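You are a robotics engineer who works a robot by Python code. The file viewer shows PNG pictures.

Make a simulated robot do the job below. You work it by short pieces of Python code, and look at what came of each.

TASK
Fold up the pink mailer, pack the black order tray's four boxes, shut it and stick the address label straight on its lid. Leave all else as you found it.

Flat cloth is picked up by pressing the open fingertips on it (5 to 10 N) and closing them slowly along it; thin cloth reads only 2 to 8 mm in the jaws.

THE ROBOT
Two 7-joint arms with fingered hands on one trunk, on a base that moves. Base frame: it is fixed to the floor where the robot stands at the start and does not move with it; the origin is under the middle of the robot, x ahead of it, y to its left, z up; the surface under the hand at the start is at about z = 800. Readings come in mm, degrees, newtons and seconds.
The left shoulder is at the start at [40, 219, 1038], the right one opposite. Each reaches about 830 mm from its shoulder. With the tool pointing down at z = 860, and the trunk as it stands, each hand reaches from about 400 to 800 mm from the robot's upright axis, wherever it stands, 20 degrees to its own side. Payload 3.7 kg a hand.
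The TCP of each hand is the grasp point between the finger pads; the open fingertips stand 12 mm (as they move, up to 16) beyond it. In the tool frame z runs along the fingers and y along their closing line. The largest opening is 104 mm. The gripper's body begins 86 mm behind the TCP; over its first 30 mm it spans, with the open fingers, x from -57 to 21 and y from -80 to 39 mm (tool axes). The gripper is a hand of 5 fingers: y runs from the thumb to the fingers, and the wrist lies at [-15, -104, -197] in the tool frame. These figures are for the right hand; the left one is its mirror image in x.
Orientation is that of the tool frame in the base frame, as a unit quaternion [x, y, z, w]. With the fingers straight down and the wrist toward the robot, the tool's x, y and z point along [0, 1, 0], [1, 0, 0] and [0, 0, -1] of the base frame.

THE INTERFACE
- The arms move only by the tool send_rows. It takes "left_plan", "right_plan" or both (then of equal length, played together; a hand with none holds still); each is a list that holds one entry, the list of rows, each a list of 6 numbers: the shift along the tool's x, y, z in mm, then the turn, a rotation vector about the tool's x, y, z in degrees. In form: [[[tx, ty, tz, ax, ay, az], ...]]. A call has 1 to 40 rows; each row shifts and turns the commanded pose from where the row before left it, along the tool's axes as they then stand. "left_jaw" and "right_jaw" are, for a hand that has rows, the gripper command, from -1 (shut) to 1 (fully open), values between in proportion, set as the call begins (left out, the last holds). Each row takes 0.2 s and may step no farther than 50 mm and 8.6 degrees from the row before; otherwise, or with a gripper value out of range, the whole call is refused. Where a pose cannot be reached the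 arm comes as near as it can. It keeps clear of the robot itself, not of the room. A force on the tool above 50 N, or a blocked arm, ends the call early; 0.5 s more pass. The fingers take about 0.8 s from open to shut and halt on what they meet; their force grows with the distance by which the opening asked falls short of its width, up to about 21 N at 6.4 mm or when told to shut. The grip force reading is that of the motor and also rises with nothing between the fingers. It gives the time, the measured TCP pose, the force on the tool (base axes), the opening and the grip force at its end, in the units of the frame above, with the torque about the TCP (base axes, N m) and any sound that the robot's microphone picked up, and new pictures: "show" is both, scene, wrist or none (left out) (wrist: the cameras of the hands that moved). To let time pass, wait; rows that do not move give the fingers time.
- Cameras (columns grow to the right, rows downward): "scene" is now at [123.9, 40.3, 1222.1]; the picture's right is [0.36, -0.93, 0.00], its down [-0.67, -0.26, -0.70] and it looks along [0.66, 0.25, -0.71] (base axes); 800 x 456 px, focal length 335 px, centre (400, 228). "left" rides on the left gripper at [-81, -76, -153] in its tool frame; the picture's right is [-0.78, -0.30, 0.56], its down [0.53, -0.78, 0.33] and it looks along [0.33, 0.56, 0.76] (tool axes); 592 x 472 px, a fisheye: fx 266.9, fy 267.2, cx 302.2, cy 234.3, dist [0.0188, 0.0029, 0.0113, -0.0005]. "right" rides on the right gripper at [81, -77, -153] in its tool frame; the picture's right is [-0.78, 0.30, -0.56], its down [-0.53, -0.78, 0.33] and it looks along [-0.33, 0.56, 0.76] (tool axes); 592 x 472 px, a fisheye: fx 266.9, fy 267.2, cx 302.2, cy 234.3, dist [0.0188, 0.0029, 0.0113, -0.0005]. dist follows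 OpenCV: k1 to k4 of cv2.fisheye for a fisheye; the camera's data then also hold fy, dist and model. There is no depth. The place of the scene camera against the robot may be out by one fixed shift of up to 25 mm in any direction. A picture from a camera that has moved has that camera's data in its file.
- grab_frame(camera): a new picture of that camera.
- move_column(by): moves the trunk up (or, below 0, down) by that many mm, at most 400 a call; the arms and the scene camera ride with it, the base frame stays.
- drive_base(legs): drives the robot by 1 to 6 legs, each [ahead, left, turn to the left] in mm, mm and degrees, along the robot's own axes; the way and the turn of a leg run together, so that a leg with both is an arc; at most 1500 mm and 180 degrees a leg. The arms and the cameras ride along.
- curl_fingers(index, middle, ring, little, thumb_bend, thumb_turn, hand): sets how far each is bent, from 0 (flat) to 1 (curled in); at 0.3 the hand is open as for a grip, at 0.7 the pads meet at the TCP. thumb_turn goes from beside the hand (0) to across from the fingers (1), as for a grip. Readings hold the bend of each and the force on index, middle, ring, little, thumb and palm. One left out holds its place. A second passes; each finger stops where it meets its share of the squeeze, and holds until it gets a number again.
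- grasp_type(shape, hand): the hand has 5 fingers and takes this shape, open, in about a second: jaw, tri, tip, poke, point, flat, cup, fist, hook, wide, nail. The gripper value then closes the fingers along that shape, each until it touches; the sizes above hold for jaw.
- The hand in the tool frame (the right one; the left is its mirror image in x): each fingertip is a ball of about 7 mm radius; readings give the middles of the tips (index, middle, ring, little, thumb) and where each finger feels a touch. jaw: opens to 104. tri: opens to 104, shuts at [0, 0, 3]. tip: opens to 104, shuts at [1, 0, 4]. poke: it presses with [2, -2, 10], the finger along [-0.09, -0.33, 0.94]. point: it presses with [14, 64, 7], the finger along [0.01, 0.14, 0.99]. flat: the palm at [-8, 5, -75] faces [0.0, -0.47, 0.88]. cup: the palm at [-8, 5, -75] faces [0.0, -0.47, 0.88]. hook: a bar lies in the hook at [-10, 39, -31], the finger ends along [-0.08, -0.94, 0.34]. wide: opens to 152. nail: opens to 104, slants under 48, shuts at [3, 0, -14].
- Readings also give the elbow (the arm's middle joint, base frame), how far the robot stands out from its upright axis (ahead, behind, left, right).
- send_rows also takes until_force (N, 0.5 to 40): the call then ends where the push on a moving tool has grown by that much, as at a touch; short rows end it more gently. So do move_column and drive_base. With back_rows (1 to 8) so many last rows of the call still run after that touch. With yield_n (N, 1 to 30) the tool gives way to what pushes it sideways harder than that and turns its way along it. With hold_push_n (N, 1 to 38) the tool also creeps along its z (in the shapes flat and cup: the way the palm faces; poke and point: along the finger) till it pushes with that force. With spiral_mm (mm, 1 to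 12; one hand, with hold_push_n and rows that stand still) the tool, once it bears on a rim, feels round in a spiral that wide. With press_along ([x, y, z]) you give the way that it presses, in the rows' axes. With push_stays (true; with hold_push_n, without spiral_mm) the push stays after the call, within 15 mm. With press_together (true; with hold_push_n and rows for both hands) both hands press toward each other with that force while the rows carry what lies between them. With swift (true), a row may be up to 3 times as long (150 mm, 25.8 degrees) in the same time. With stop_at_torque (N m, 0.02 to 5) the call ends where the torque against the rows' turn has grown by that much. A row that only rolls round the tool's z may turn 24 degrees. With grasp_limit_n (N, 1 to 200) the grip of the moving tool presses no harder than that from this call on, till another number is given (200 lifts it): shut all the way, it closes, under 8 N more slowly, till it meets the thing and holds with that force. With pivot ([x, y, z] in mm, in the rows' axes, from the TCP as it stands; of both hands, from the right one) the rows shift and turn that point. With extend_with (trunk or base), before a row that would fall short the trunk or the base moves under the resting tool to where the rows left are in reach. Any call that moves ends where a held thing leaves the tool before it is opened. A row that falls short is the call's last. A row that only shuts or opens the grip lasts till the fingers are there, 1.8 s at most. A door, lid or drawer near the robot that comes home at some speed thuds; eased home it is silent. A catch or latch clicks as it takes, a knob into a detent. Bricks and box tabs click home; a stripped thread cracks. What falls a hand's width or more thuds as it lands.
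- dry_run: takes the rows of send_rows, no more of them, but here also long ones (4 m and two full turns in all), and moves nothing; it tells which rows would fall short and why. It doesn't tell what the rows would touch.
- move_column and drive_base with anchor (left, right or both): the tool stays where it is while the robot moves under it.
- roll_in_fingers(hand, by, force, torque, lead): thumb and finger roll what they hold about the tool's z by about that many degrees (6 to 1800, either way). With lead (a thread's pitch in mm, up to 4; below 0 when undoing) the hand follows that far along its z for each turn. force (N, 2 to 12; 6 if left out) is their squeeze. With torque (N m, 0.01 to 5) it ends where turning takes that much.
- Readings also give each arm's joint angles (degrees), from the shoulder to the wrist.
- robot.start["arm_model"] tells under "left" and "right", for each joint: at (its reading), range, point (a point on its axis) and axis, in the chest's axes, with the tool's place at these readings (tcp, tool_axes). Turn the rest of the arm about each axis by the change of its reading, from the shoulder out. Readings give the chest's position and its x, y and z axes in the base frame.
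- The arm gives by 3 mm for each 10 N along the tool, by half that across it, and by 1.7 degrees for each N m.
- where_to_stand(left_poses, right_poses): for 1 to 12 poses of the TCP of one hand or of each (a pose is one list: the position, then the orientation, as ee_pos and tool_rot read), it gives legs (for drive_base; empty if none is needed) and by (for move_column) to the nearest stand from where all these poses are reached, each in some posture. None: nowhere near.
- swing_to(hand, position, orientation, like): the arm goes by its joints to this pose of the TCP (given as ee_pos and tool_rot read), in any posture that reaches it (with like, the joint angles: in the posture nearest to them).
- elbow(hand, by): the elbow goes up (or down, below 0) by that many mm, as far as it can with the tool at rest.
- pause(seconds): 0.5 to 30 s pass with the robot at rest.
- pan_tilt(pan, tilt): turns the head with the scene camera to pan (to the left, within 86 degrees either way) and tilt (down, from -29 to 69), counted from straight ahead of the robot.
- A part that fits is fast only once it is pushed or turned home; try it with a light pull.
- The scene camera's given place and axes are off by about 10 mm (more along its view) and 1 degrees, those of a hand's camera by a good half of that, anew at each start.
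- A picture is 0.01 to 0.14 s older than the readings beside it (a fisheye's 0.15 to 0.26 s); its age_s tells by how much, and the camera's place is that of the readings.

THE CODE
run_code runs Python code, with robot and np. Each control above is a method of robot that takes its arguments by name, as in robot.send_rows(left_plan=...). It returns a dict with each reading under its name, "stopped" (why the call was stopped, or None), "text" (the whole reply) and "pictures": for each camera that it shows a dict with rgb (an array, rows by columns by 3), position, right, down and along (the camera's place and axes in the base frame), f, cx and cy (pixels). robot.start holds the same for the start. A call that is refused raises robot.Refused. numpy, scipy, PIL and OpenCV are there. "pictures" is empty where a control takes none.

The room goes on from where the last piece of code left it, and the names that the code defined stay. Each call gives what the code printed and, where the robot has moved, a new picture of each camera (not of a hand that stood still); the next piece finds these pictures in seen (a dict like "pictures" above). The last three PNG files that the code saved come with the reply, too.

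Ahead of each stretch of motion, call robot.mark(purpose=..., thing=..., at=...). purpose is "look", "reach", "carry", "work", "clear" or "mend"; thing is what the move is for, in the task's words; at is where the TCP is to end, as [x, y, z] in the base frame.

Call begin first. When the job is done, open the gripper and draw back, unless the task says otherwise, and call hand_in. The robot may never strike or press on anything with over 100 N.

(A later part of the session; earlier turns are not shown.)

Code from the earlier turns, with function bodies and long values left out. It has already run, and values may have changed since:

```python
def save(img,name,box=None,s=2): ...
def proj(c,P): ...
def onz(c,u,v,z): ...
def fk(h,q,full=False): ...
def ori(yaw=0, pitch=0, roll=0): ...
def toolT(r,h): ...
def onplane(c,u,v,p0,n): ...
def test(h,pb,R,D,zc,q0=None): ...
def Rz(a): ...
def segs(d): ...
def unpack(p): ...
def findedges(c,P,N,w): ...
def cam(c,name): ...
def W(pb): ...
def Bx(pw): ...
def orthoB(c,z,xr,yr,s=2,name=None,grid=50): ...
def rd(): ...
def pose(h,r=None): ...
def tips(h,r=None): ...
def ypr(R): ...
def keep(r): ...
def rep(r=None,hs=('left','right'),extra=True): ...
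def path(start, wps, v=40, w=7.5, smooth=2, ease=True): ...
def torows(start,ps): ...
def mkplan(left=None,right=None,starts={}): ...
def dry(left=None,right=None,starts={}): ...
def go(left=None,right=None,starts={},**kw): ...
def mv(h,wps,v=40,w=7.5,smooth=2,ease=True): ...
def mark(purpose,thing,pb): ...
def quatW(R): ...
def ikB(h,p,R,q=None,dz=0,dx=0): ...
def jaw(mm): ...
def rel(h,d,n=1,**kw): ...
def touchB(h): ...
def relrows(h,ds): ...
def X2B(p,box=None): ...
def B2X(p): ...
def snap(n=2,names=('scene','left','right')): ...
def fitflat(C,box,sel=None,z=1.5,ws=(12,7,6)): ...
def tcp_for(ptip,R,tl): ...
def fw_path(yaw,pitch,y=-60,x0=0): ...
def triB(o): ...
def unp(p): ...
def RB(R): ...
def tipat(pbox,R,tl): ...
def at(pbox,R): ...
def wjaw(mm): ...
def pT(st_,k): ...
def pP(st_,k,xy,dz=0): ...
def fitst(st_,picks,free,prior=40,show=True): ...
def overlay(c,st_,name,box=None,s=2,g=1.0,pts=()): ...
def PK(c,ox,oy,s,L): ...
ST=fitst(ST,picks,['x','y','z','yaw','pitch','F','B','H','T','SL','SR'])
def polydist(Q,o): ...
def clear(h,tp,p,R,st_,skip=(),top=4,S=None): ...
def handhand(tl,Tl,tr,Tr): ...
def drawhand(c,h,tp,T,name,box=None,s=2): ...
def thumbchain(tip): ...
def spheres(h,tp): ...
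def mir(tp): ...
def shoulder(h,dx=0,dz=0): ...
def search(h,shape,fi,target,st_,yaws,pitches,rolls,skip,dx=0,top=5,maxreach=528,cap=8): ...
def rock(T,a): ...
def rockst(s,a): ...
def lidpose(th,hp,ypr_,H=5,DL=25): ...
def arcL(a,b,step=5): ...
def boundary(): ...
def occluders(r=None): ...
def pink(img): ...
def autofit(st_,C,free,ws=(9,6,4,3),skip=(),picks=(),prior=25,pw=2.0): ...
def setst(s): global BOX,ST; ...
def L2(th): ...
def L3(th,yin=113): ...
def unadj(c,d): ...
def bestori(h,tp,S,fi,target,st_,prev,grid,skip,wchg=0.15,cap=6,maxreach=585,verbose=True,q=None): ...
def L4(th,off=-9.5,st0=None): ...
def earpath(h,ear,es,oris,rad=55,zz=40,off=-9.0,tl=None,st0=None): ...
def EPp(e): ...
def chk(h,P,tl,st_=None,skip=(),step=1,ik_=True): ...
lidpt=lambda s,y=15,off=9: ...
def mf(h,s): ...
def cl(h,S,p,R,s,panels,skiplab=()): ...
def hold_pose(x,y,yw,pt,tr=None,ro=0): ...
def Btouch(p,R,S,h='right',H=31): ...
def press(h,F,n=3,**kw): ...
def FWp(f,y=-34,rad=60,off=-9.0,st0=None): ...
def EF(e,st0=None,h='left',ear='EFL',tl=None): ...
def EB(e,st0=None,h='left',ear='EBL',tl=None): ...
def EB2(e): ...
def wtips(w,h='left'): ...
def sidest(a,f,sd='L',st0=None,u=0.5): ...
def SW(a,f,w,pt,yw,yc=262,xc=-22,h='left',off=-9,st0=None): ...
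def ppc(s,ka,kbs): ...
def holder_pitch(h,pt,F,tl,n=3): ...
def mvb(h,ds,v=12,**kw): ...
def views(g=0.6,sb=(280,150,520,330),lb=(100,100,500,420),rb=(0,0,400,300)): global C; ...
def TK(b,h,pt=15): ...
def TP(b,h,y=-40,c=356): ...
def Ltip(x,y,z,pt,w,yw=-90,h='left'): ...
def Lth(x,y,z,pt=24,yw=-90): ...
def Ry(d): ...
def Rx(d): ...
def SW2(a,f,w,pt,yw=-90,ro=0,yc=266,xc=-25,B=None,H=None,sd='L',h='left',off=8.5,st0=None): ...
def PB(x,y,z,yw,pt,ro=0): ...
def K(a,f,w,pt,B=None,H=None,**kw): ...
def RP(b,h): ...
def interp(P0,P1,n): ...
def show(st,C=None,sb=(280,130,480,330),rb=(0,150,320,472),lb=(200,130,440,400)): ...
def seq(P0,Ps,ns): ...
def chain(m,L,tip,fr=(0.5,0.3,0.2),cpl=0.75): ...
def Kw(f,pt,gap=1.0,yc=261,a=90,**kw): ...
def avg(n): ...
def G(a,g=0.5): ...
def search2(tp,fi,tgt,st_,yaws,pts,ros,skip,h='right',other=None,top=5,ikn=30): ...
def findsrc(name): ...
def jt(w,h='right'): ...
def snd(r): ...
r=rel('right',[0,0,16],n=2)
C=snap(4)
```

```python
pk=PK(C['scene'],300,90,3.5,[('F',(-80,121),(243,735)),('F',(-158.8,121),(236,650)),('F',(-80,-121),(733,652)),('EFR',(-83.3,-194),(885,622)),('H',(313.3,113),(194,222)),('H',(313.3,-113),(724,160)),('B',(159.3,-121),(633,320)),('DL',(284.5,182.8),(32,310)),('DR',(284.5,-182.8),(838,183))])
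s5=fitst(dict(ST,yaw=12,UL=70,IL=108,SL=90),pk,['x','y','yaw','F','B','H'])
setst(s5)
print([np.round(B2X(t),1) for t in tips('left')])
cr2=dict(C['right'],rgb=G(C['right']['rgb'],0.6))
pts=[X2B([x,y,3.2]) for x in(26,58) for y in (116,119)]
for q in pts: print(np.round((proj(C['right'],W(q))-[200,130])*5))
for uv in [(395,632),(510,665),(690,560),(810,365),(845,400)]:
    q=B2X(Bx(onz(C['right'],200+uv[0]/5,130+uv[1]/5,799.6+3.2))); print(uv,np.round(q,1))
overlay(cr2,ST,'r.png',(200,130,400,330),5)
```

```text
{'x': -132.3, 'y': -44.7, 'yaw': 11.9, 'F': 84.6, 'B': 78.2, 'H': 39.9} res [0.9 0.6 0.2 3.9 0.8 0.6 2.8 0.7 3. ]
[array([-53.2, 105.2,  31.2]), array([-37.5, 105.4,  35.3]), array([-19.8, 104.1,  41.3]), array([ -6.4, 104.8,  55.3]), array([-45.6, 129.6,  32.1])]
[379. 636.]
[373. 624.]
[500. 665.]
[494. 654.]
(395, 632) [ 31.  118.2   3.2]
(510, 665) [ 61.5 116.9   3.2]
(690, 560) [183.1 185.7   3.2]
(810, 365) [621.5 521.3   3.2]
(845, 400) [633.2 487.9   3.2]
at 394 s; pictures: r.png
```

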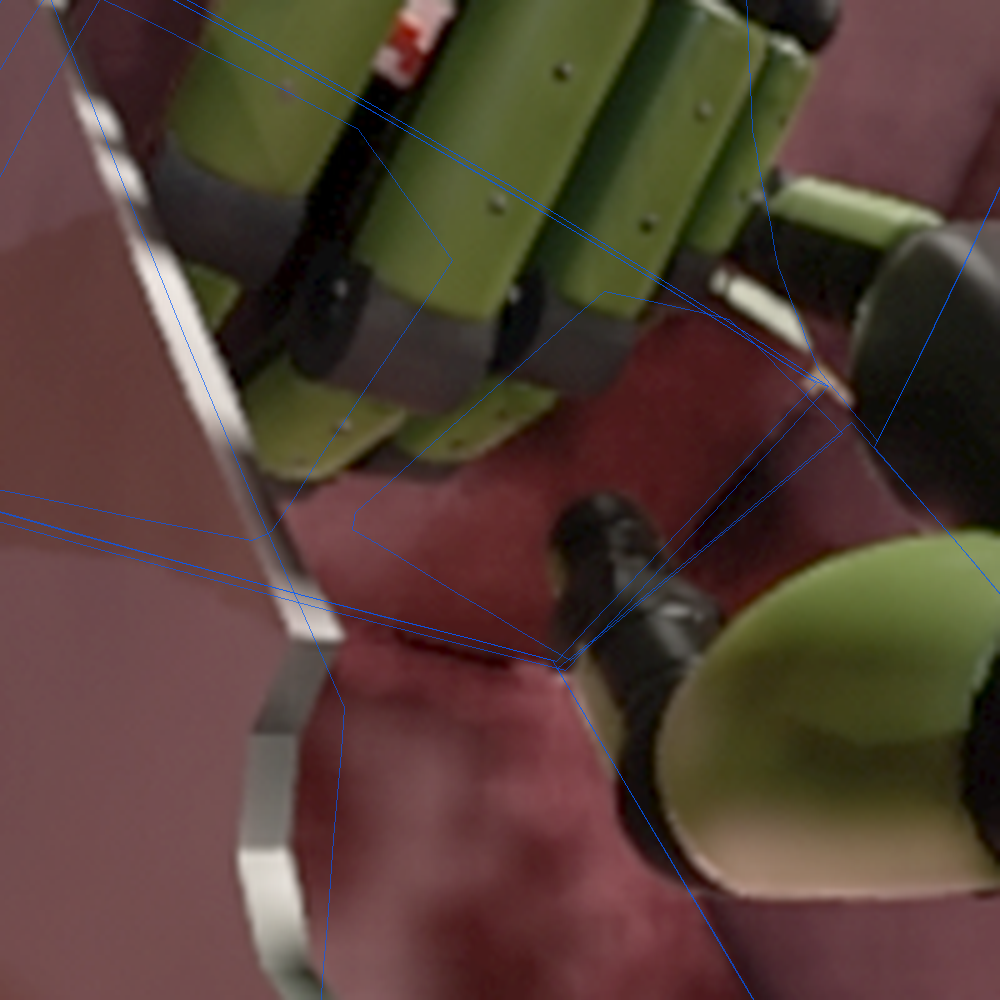

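```python
setst(dict(ST,B=81,H=37))
two=np.array(rd()['right_fingertips']); tlL=np.array(rd()['left_fingertips']); TLp=pose('left')
p,R=pose('right'); print(np.round(B2X(p)),[np.round(B2X(t)) for t in tips('right')][:2])
sk2=[(k,['i3','m3','i2','m2']) for k in('UL','IL','SL','EBL','EFL')]
for o,x,y in [((63,31,1),42,148),((66,33,1),42,148),((66,30,1),42,148),((66,36,1),42,148),((70,33,1),40,148),((70,33,6),40,148)]:
    Rq=RB(ori(*o)); pq=X2B([x,y,94])-Rq@two[0]
    print(o,np.round(B2X(pq)),np.round(B2X(pq+Rq@two[1])),clear('right',two,pq,Rq,ST,sk2,top=3),handhand(tlL,TLp,two,(pq,Rq)))
    pq=pq-[0,0,14]
    print('      ',clear('right',two,pq,Rq,ST,sk2,top=3),handhand(tlL,TLp,two,(pq,Rq)))
print(clear('right',two,p-[0,0,21.5],RB(ori(62.4,34.2,0.6)),ST,sk2,top=3))
```

```text
[13. 65. 28.] [array([ 33., 131.,  95.]), array([ 58., 131.,  95.])]
(63, 31, 1) [21. 81. 28.] [ 67. 147.  94.] [(1.1, 'DL', 'm3'), (6.5, 'H', 'palm'), (12.7, 'UL', 'i1')] (9.4, 'palm', 'palm')
       [(1.0, 'IL', 'i1'), (1.4, 'UL', 'i1'), (7.7, 'SL', 'i1')] (8.7, 'l1', 'i1')
(66, 33, 1) [26. 82. 25.] [ 67. 149.  94.] [(0.6, 'DL', 'm3'), (3.3, 'H', 'palm'), (11.9, 'UL', 'i1')] (13.2, 'l1', 'i1')
       [(1.0, 'IL', 'i1'), (1.6, 'UL', 'i1'), (7.7, 'EBL', 'i1')] (12.0, 'l1', 'i1')
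(66, 30, 1) [25. 79. 29.] [ 67. 149.  94.] [(0.7, 'H', 'palm'), (0.9, 'DL', 'm3'), (13.7, 'UL', 'i1')] (12.9, 'palm', 'palm')
       [(2.0, 'IL', 'i1'), (2.3, 'UL', 'i1'), (7.3, 'H', 'palm')] (12.5, 'l1', 'i1')
(66, 36, 1) [27. 85. 22.] [ 67. 149.  95.] [(0.4, 'DL', 'm3'), (5.9, 'H', 'palm'), (10.2, 'UL', 'i1')] (12.7, 'l1', 'i1')
       [(0.3, 'IL', 'i1'), (1.1, 'UL', 'i1'), (4.9, 'F', 'wrist')] (12.0, 'l1', 'i1')
(70, 33, 1) [29. 81. 25.] [ 65. 150.  94.] [(-1.3, 'H', 'palm'), (2.1, 'DL', 'm3'), (12.4, 'UL', 'i1')] (15.7, 'l1', 'i1')
       [(1.8, 'IL', 'i1'), (2.4, 'UL', 'i1'), (5.2, 'H', 'palm')] (14.6, 'l1', 'i1')
(70, 33, 6) [23. 83. 25.] [ 65. 150.  92.] [(0.1, 'H', 'palm'), (3.0, 'DL', 'm3'), (10.9, 'IL', 'm1')] (16.4, 'l3', 't3')
       [(1.9, 'IL', 'i1'), (2.6, 'UL', 'i1'), (6.6, 'H', 'palm')] (15.5, 'l1', 'i1')
[(-12.1, 'F', 'wrist'), (-10.2, 'EFR', 'wrist'), (10.6, 'base', 't2')]
at 394 s; pictures: none, as the robot has not moved
```

```python
r=keep(robot.send_rows(left_plan=[[[0.]*6]*2],left_jaw=-1,grasp_limit_n=4))
rep(hs=('left',))
Rq=RB(ori(65,32,1)); pq=X2B([35,146,95])-Rq@two[0]
mark('work','press the top of the left side wall down',pq-[0,0,18])
r=go(right=interp(pose('right'),(pq,Rq),2))
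r=rel('right',[0,0,-24],n=6,until_force=27)
rep(); print([np.round(B2X(t)) for t in tips('left')],[np.round(B2X(t)) for t in tips('right')], rd()['right_bend'])
print(snd(r),[k for k in r.keys() if not k.startswith(('left','right'))])
C=snap(3)
save(G(C['left']['rgb'],0.55),'l.png',(240,220,370,330),8)
save(G(C['right']['rgb'],0.6),'r.png',(200,130,400,330),5)
```

```text
t 394.5 stopped: None {'left_mean force': [-0.09, -0.16, -0.09], 'left_touch': [[-5.8, 5.6, 4.9], [9.9, 3.9, 4.0], None, None, [-0.4, -11.7, 3.7]], 'right_mean force': [0.12, -0.16, 0.12]}
 L p[-201.    57.8   35.9] ypr[-81.9   3.8   7.8] F[-0.5 -0.2  0.4] w9.8 ff[2.9, 1.7, 0.0, 0.0, 4.7, 0.0] q[55, 38, -61, 105, 76, -62, -29]
    idx [-203.9   45.6   31.9] mid [-188.8   49.2   34.9] thumb [-204.4   75.    31.5]
t 397.2 stopped: None {'left_touch': [[-6.2, 6.0, 4.8], [9.7, 4.4, 3.1], None, None, [0.7, -12.2, 4.4]], 'right_touch': [[10.2, 70.8, -36.7], [-11.3, 80.4, -31.8], None, None, None]}
 L p[-201.4   58.    35.8] ypr[-81.9   3.8   7.8] F[ 0.1  0.5 -0.4] w9.8 ff[2.2, 1.0, 0.2, 0.1, 3.6, 0.0] q[55, 38, -61, 105, 77, -62, -29]
    idx [-205.4   46.2   31.9] mid [-188.9   49.7   34. ] thumb [-203.7   76.    30.2]
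 R p[-131.9   39.2   14.5] ypr[76.9 33.2  0.7] F[-0.7  0.1 14.5] w55.1 ff[8.8, 5.2, 0.0, 0.0, 0.1, 0.1] q[60, 30, -79, 78, 132, -30, -74]
    idx [-126.   106.    83.2] mid [-103.4  111.2   82.2] thumb [-136.    51.4   39.4]
[array([-53., 104.,  32.]), array([-36., 104.,  34.]), array([-19., 104.,  41.]), array([ -7., 105.,  55.]), array([-45., 133.,  30.])] [array([ 37., 146.,  83.]), array([ 60., 147.,  82.]), array([22., 32., 61.]), array([32., 25., 65.]), array([16., 95., 39.])] [0.03, 0.03, 1.0, 1.0, 0.89, 1.0]
[] ['stopped', 'text', 'clock', 'trunk travel left (down, up)', 'robot x, y, heading', 'stands out', 'chest position', 'chest axes', 'head pan, tilt', 'pictures']
at 397 s; pictures: scene, right, l.png, r.png
```

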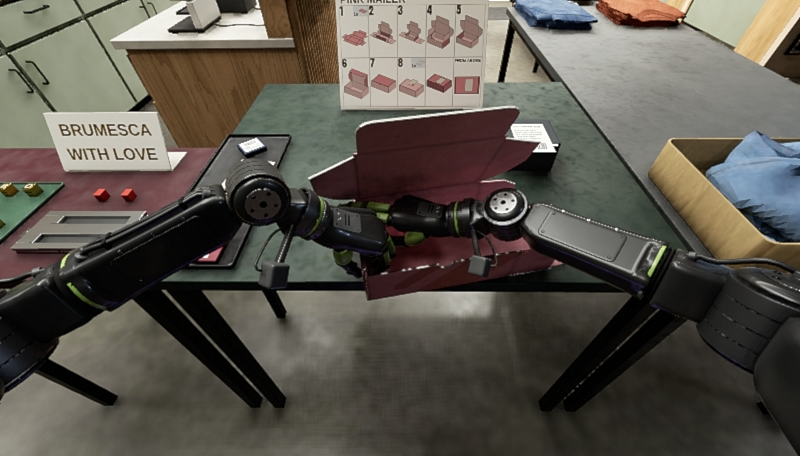

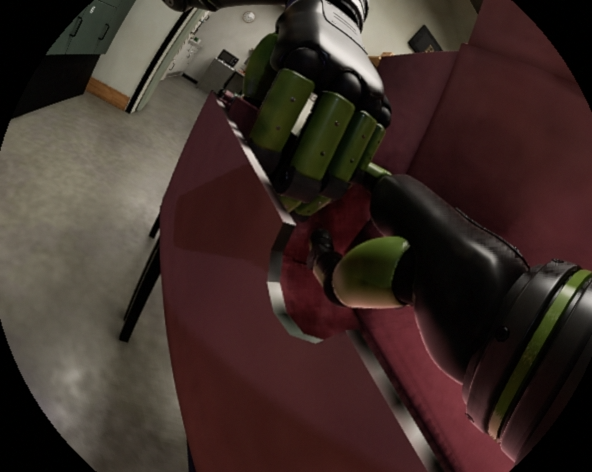

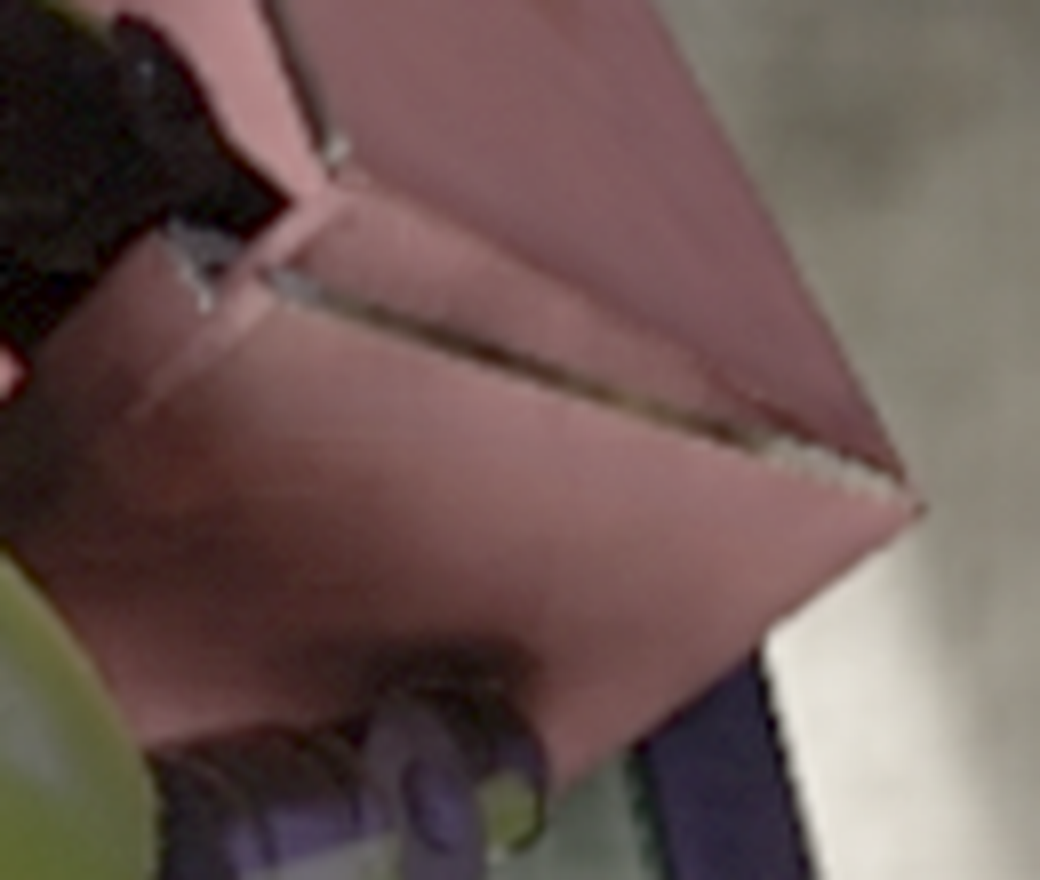

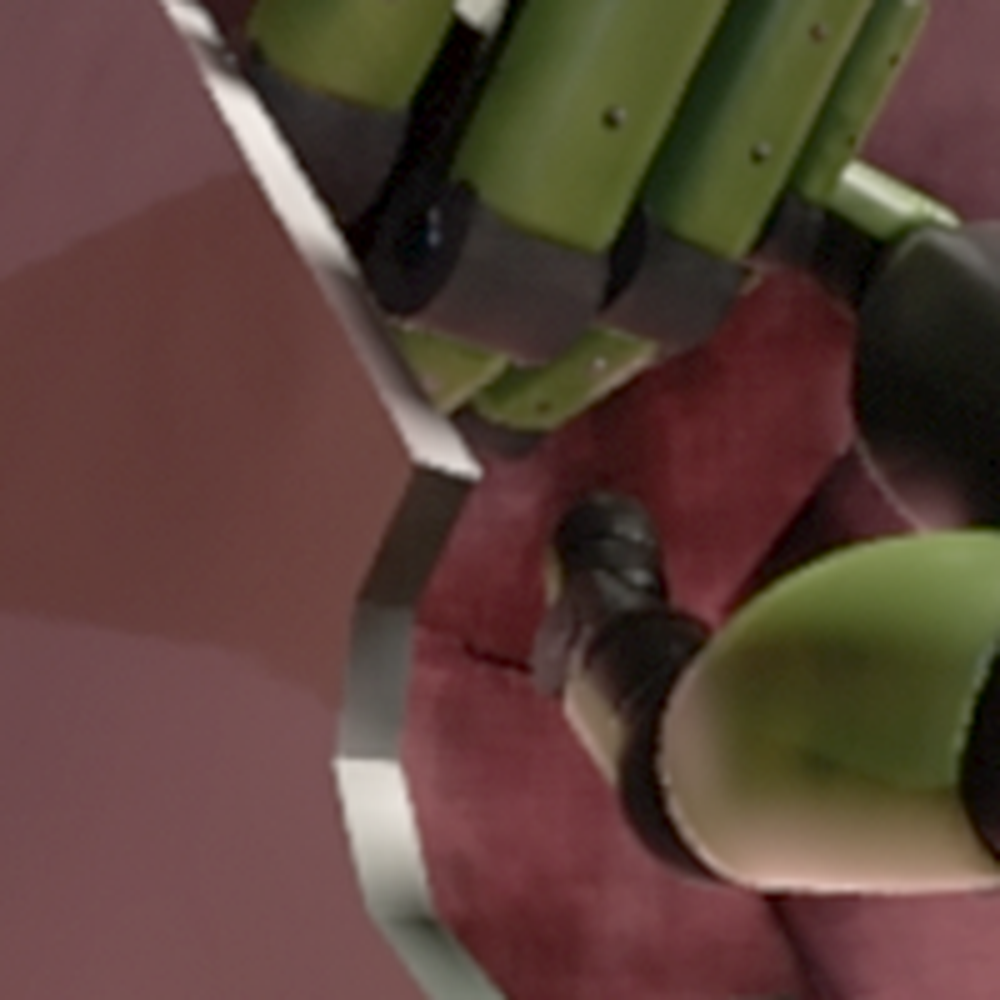

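```python
r=press('right',28,n=5)
rep(); print([np.round(B2X(t)) for t in tips('left')],[np.round(B2X(t)) for t in tips('right')], rd()['right_bend'])
print(snd(r),[k for k in r.keys() if not k.startswith(('left','right'))])
C=snap(3)
save(G(C['left']['rgb'],0.55),'l.png',(240,220,370,330),8)
save(G(C['right']['rgb'],0.6),'r.png',(200,130,400,330),5)
```

```text
t 398.8 stopped: None {'left_mean force': [1.45, 0.66, -0.06], 'left_touch': [[-5.8, 5.2, 5.4], [9.6, 3.4, 4.0], None, None, [0.1, -12.1, 3.5]], 'right_mean force': [-0.31, 0.86, 21.88], 'right_touch': [[10.5, 74.4, -40.7], [-11.2, 82.5, -34.0], None, None, None]}
 L p[-202.2   58.4   33.8] ypr[-81.9   3.7   7.9] F[ 1.6  0.1 -0.3] w9.4 ff[2.0, 0.9, 0.1, 0.0, 3.3, 0.0] q[55, 38, -61, 105, 77, -62, -30]
    idx [-206.2   46.6   29.9] mid [-189.8   50.1   32. ] thumb [-204.6   76.4   28.3]
 R p[-130.4   39.7   10.2] ypr[77.  34.3  0.5] F[-0.7  1.8 25.2] w58.1 ff[12.0, 12.5, 0.0, 0.0, 0.0, 0.0] q[58, 29, -76, 76, 133, -31, -76]
    idx [-125.7  106.1   83.7] mid [-101.3  111.4   84.4] thumb [-134.8   51.4   35.3]
[array([-54., 105.,  30.]), array([-37., 105.,  32.]), array([-19., 105.,  38.]), array([ -7., 106.,  53.]), array([-46., 133.,  28.])] [array([ 38., 146.,  84.]), array([ 62., 146.,  84.]), array([23., 32., 56.]), array([33., 24., 60.]), array([17., 95., 35.])] [0.01, 0.01, 1.0, 1.0, 0.9, 1.0]
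[] ['stopped', 'text', 'clock', 'trunk travel left (down, up)', 'robot x, y, heading', 'stands out', 'chest position', 'chest axes', 'head pan, tilt', 'pictures']
at 399 s; pictures: scene, right, l.png, r.png
```

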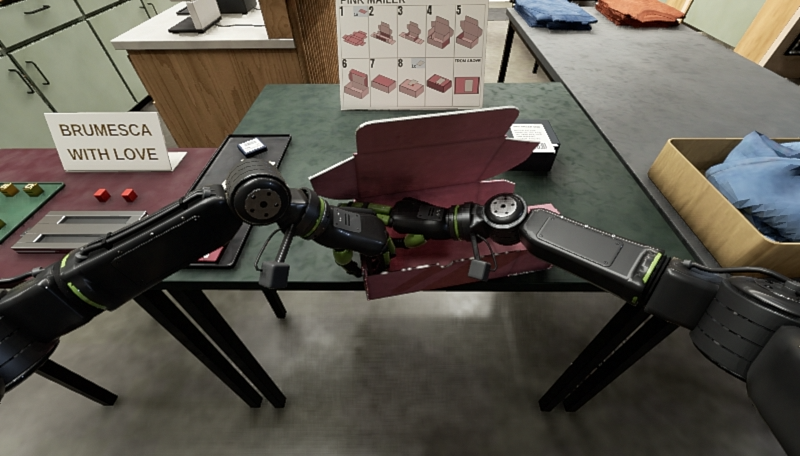

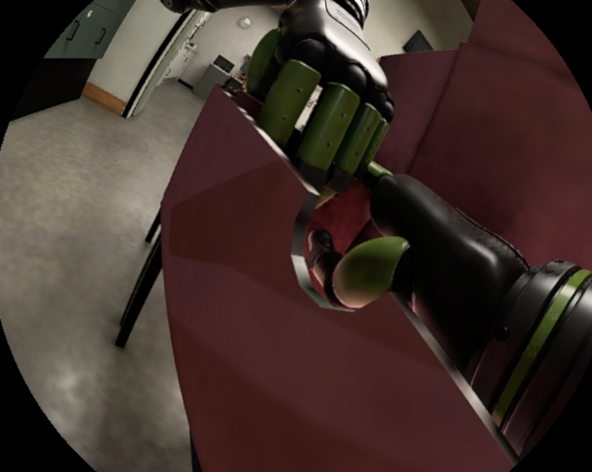

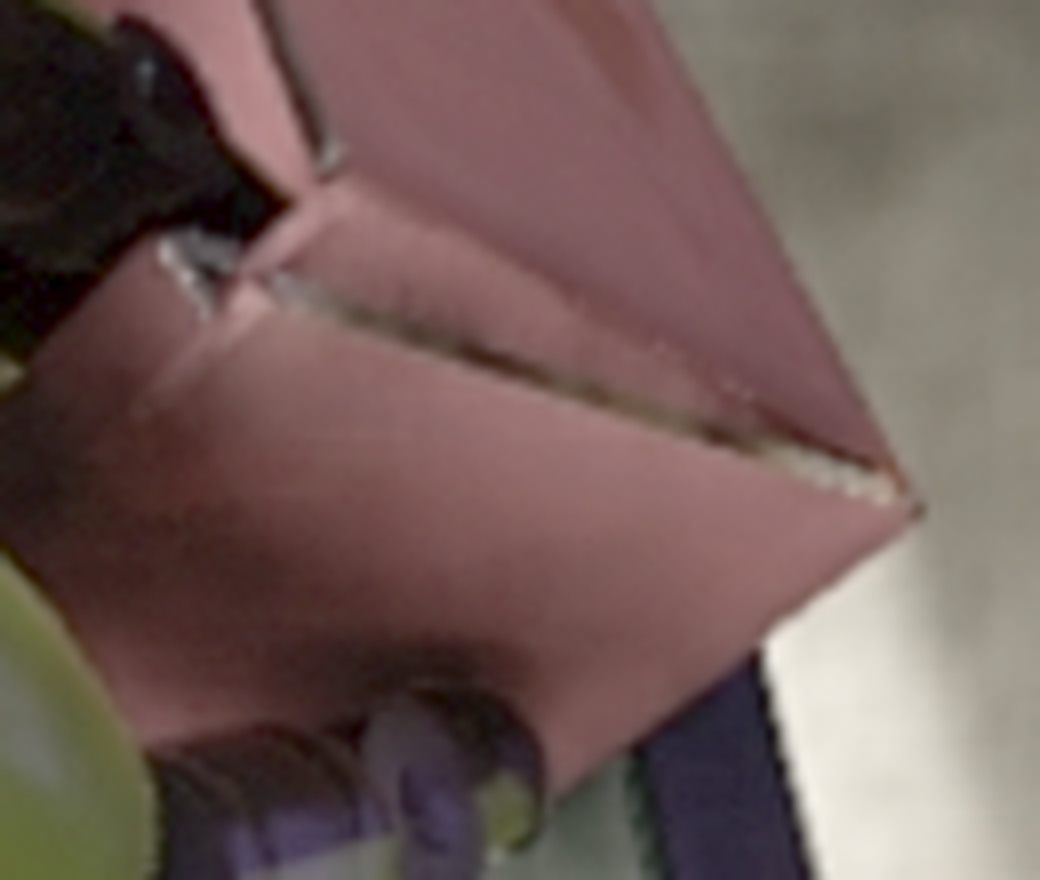

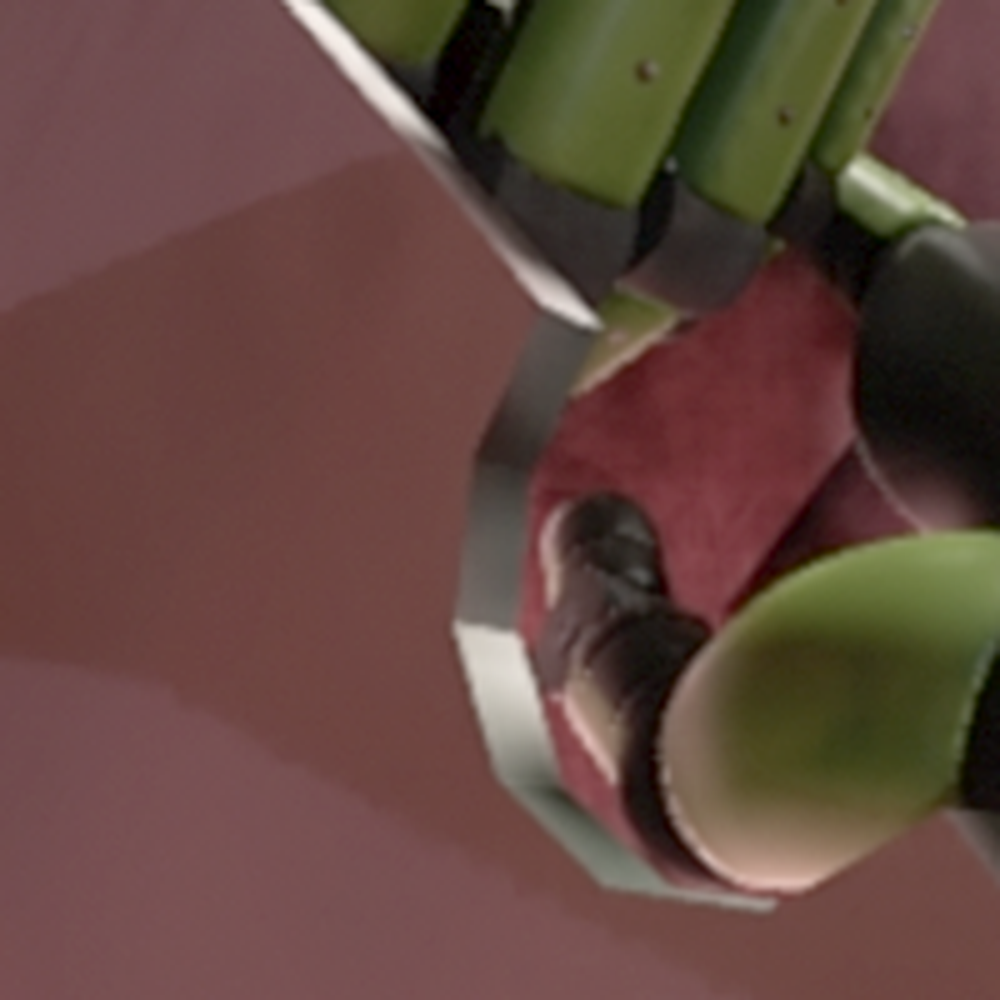

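```python
mark('work','press the left inner wall home',pose('left')[0])
r=keep(robot.send_rows(left_plan=[[[0.]*6]*3],left_jaw=-1,grasp_limit_n=200))
def st_():
    r=rd(); t=r['left_touch']; print('w',r['left_grip_width'],'ffL',r['left_finger forces'],'touch',[None if x is None else x[1] for x in t],'FR',r['right_wrist_force'],snd(r),[k for k in r.keys() if not k.startswith(('left','right'))][9:])
st_()
for i in range(3):
    r=rel('right',[0,0,5],n=2); st_()
    if rd()['left_grip_width']<6 or snd(r): break
C=snap(3)
save(G(C['left']['rgb'],0.55),'l.png',(240,220,370,330),8)
save(G(C['right']['rgb'],0.6),'r.png',(200,130,400,330),5)
```

```text
w 4.3 ffL [9.5, 4.2, 1.1, 0.1, 17.4, 0.1] touch [2.2, 1.0, 0.3, None, -8.3] FR [-1.1, -0.4, 26.1] [] ['pictures']
w 4.3 ffL [10.3, 4.4, 1.0, 0.0, 18.0, 0.1] touch [2.3, 1.2, -1.5, None, -7.9] FR [0.6, -1.7, 21.4] [] ['pictures']
at 401 s; pictures: scene, left, l.png, r.png
```

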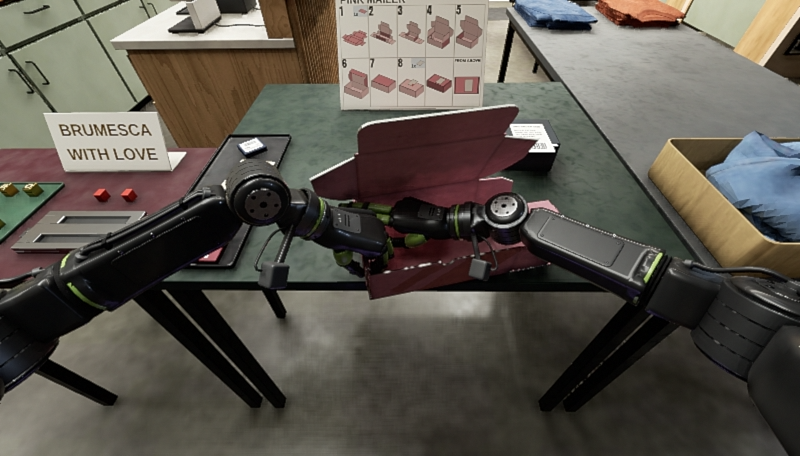

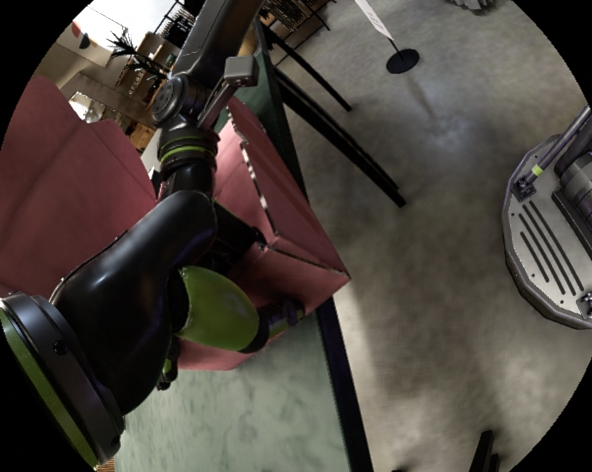

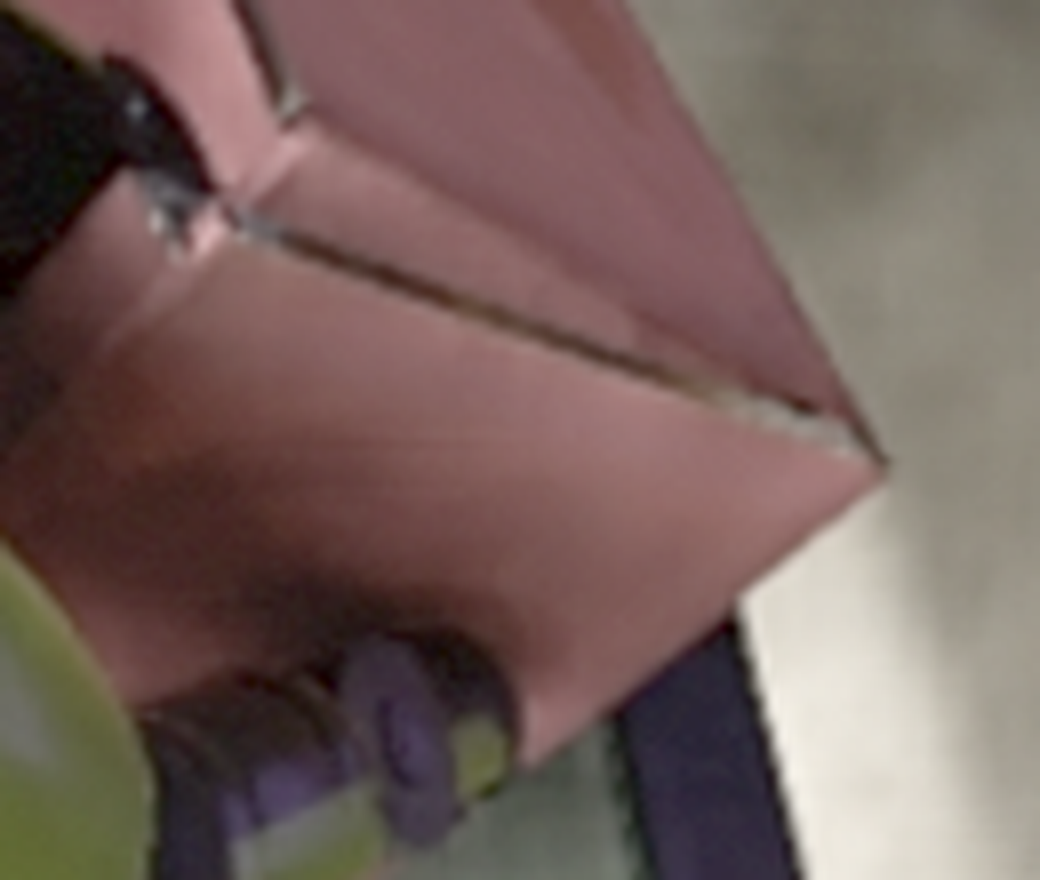

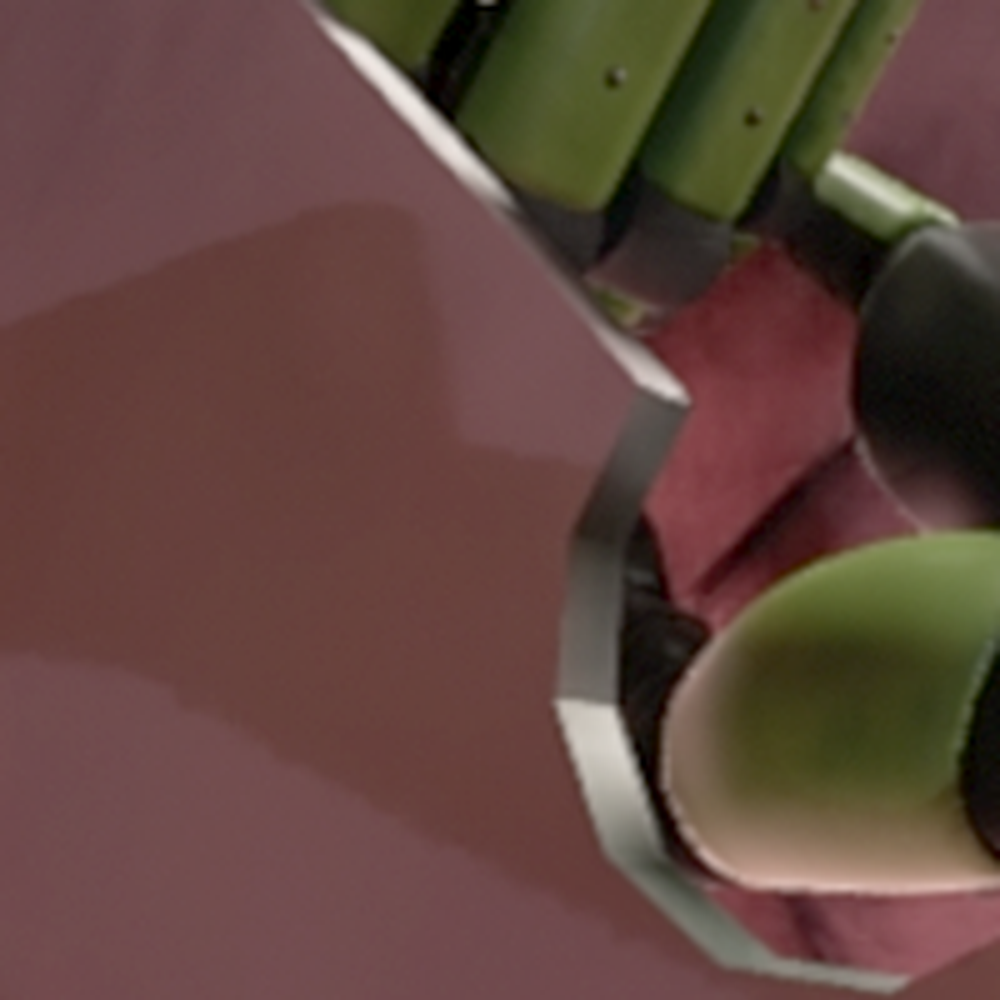

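```python
r=rel('right',[0,0,10],n=3); st_()
C=snap(3)
save(G(C['right']['rgb'],0.6),'r0.png',(200,130,400,330),5)
r=press('right',30,n=7); st_()
print(r['text'][-400:])
C=snap(3)
save(G(C['left']['rgb'],0.55),'l.png',(230,215,360,325),8)
```

```text
w 4.8 ffL [8.1, 3.5, 0.8, 0.0, 13.2, 0.1] touch [3.2, 0.8, -0.2, None, -7.9] FR [-1.3, -1.8, 9.7] [] ['pictures']
w 2.3 ffL [9.3, 5.8, 2.0, 0.2, 17.8, 0.0] touch [2.0, -0.2, -1.4, None, -8.4] FR [-0.5, -1.3, 25.3] [] ['pictures']
.1, -31.7, -76.5]
right_elbow: [73.7, -16.1, 965.0]
right joints allow a turn about the tool's z of: [60.0, -110.0]
trunk travel left (down, up): [-355.0, 116.0]
robot x, y, heading: [-159.1, 369.2, -7.3]
stands out: [583.0, 372.0, 475.0, 430.0]
chest position: [-159.1, 372.6, 1117.2]
chest axes: [[0.9912, -0.1322, 0.0001], [0.1322, 0.9912, 0.0], [-0.0001, 0.0001, 1.0]]
head pan, tilt: [0.0, 46.1]
at 404 s; pictures: scene, right, r0.png, l.png
```

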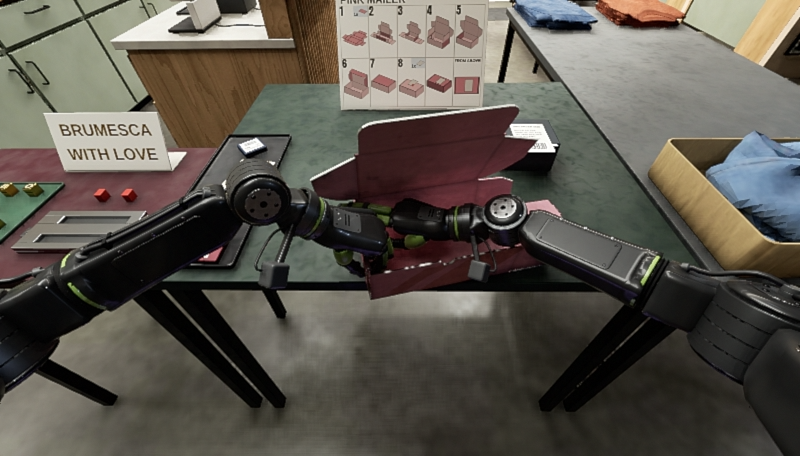

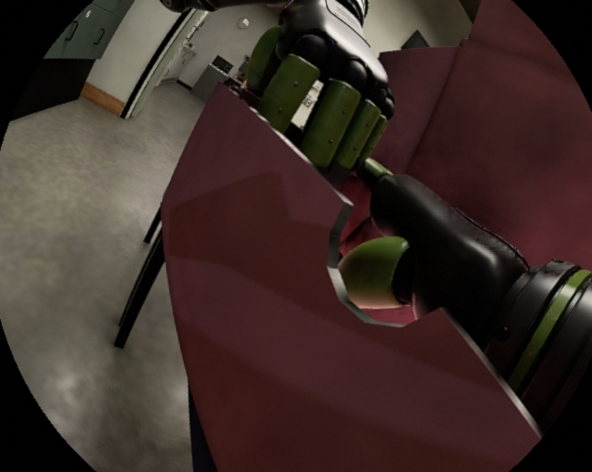

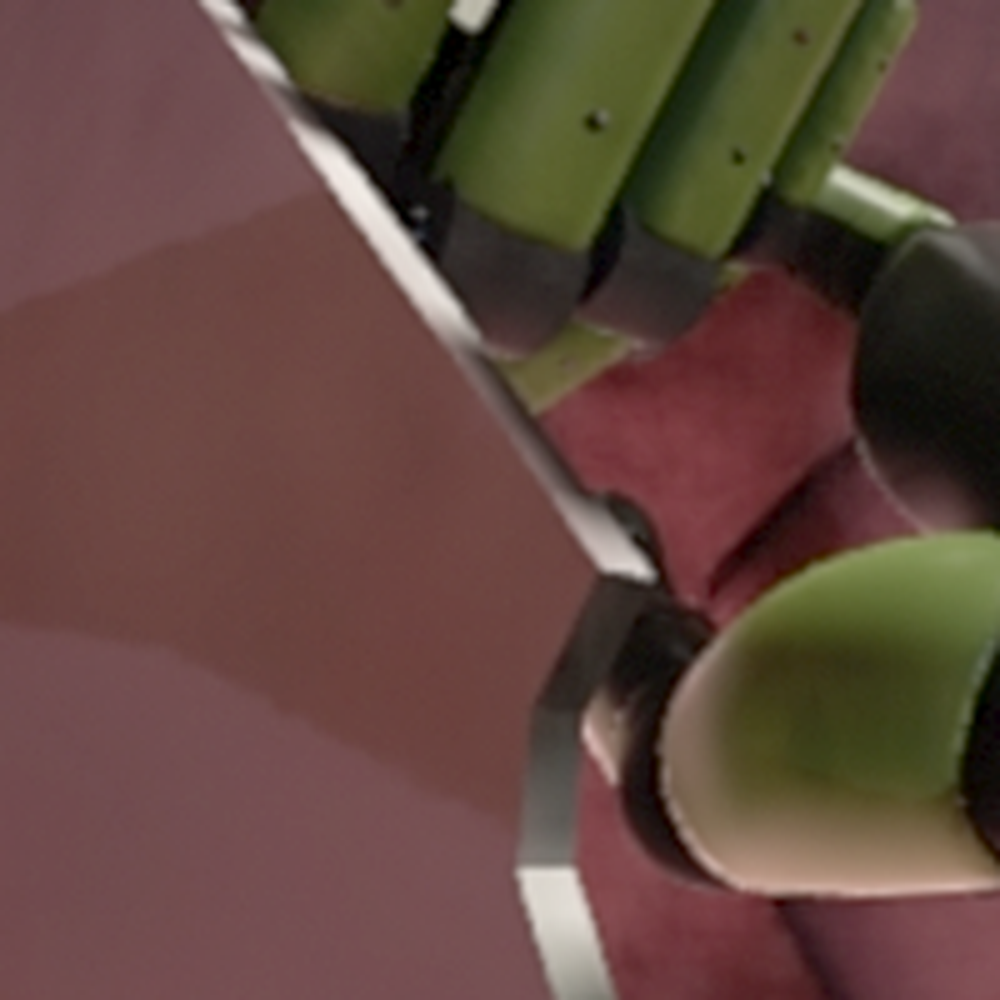

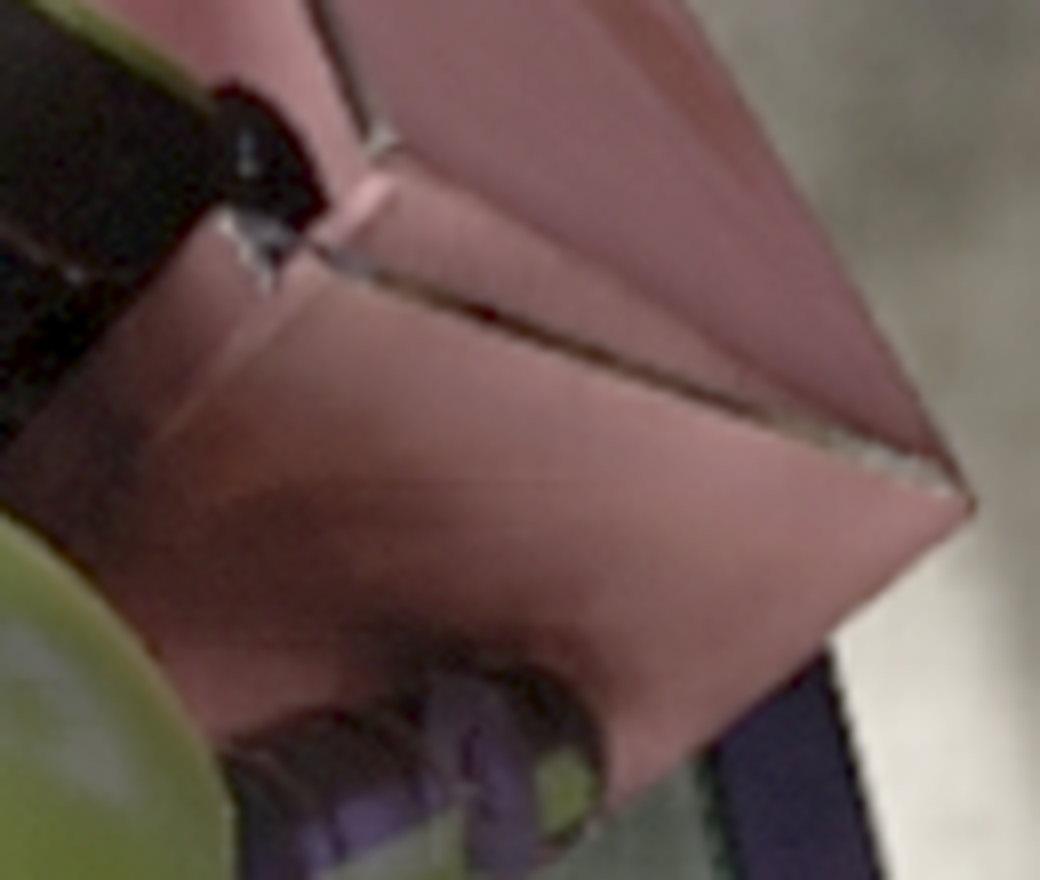

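```python
r=keep(robot.send_rows(left_plan=[[[0.]*6]*4],left_jaw=-1,grasp_limit_n=4)); st_()
print([np.round(B2X(t),1) for t in tips('right')][:2])
C=snap(3)
save(G(C['left']['rgb'],0.55),'l.png',(230,215,360,325),8)
```

```text
w 4.7 ffL [2.6, 1.5, 0.0, 0.1, 4.1, 0.0] touch [2.2, 0.3, None, None, -9.1] FR [-2.1, 1.6, 30.2] [] ['head pan, tilt', 'pictures']
[array([ 37.1, 146.5,  88.7]), array([ 62. , 145.9,  80.4])]
at 405 s; pictures: scene, l.png
```

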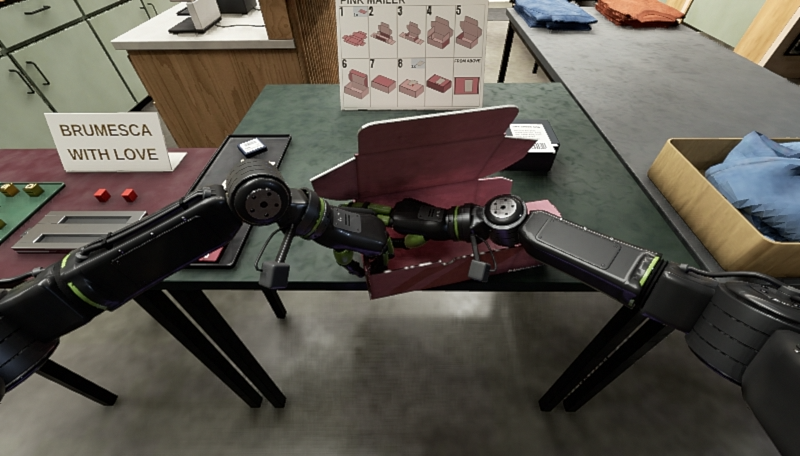

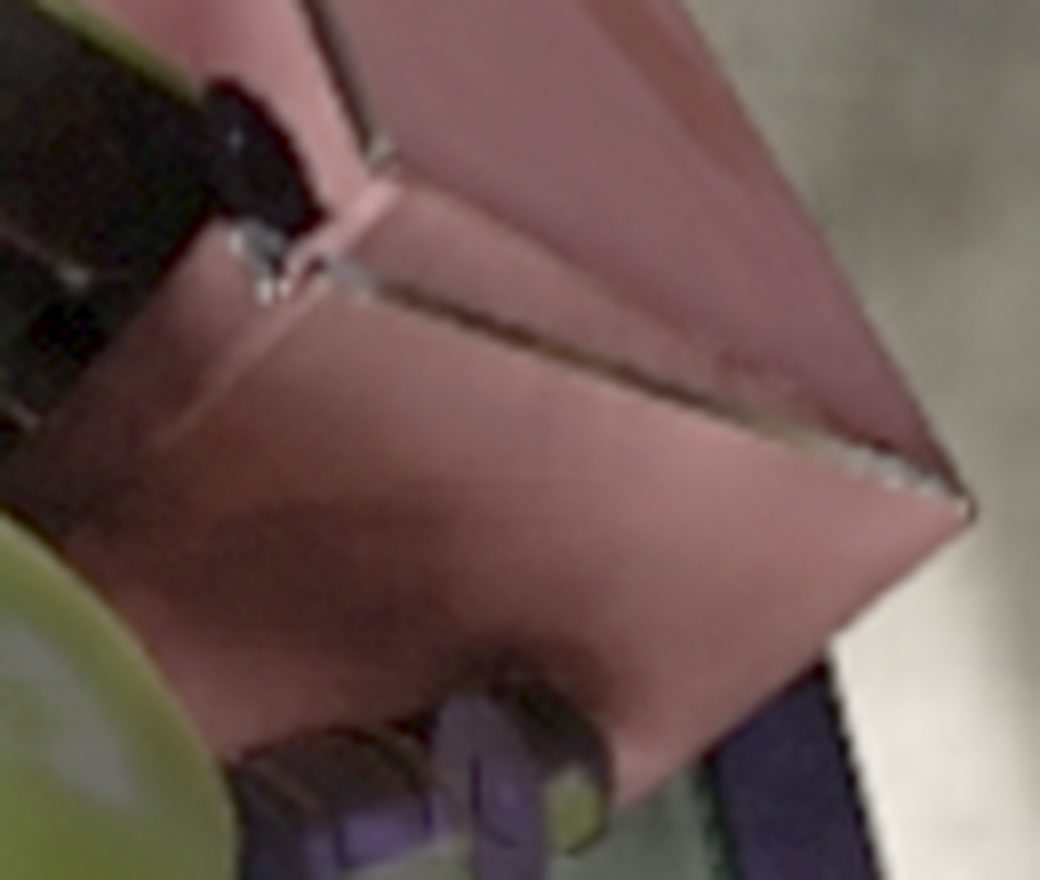

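```python
print([k for k in r.keys() if not k.startswith(('left','right'))])
print([l for l in r['text'].split('\n') if not l.startswith(('left','right'))])
```

```text
['stopped', 'text', 'clock', 'the right forearm leant on something, up to 4 N', 'trunk travel left (down, up)', 'robot x, y, heading', 'stands out', 'chest position', 'chest axes', 'head pan, tilt', 'pictures']
['clock: 405.1', 'the right forearm leant on something, up to 4 N', 'trunk travel left (down, up): [-355.0, 116.0]', 'robot x, y, heading: [-159.1, 369.2, -7.3]', 'stands out: [583.0, 372.0, 475.0, 430.0]', 'chest position: [-159.4, 370.6, 1118.0]', 'chest axes: [[0.9912, -0.1322, 0.0009], [0.1322, 0.9912, 0.0002], [-0.0009, -0.0001, 1.0]]', 'head pan, tilt: [0.0, 46.1]']
at 405 s; pictures: none, as the robot has not moved
```

```python
C=snap(6)
s6=autofit(dict(ST,yaw=13,x=-130,y=-46,B=82,H=36),C,['x','y','yaw','F','B','H'],skip=('EFL','EBL','SL','IL','UL'))
cs2=dict(C['scene'],rgb=G(C['scene']['rgb'],0.6))
overlay(cs2,s6,'s.png',(300,90,600,320),4)
cl_=C['left']
for U in (45,60,70,80,90,100):
    s=dict(s6,UL=U,SL=90)
    a=proj(cl_,W(pP(s,'UL',(-77.5,203.3),-1.25))); b=proj(cl_,W(pP(s,'UL',(-77.5,209),-1.25)))
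    print(U,np.round((b-a)*20))
save(G(C['left']['rgb'],0.55),'l.png',(240,222,290,272),20)
```

```text
{'x': (-124.8, 4.4), 'y': (-44.5, 2.9), 'yaw': (13.8, 0.9), 'F': (84.6, 25.0), 'B': (88.5, 2.1), 'H': (29.3, 2.0)} [16, 27] med 0.3
45 [-159. -155.]
60 [-132. -169.]
70 [-109. -171.]
80 [ -83. -168.]
90 [ -55. -160.]
100 [ -25. -148.]
at 405 s; pictures: s.png, l.png
```

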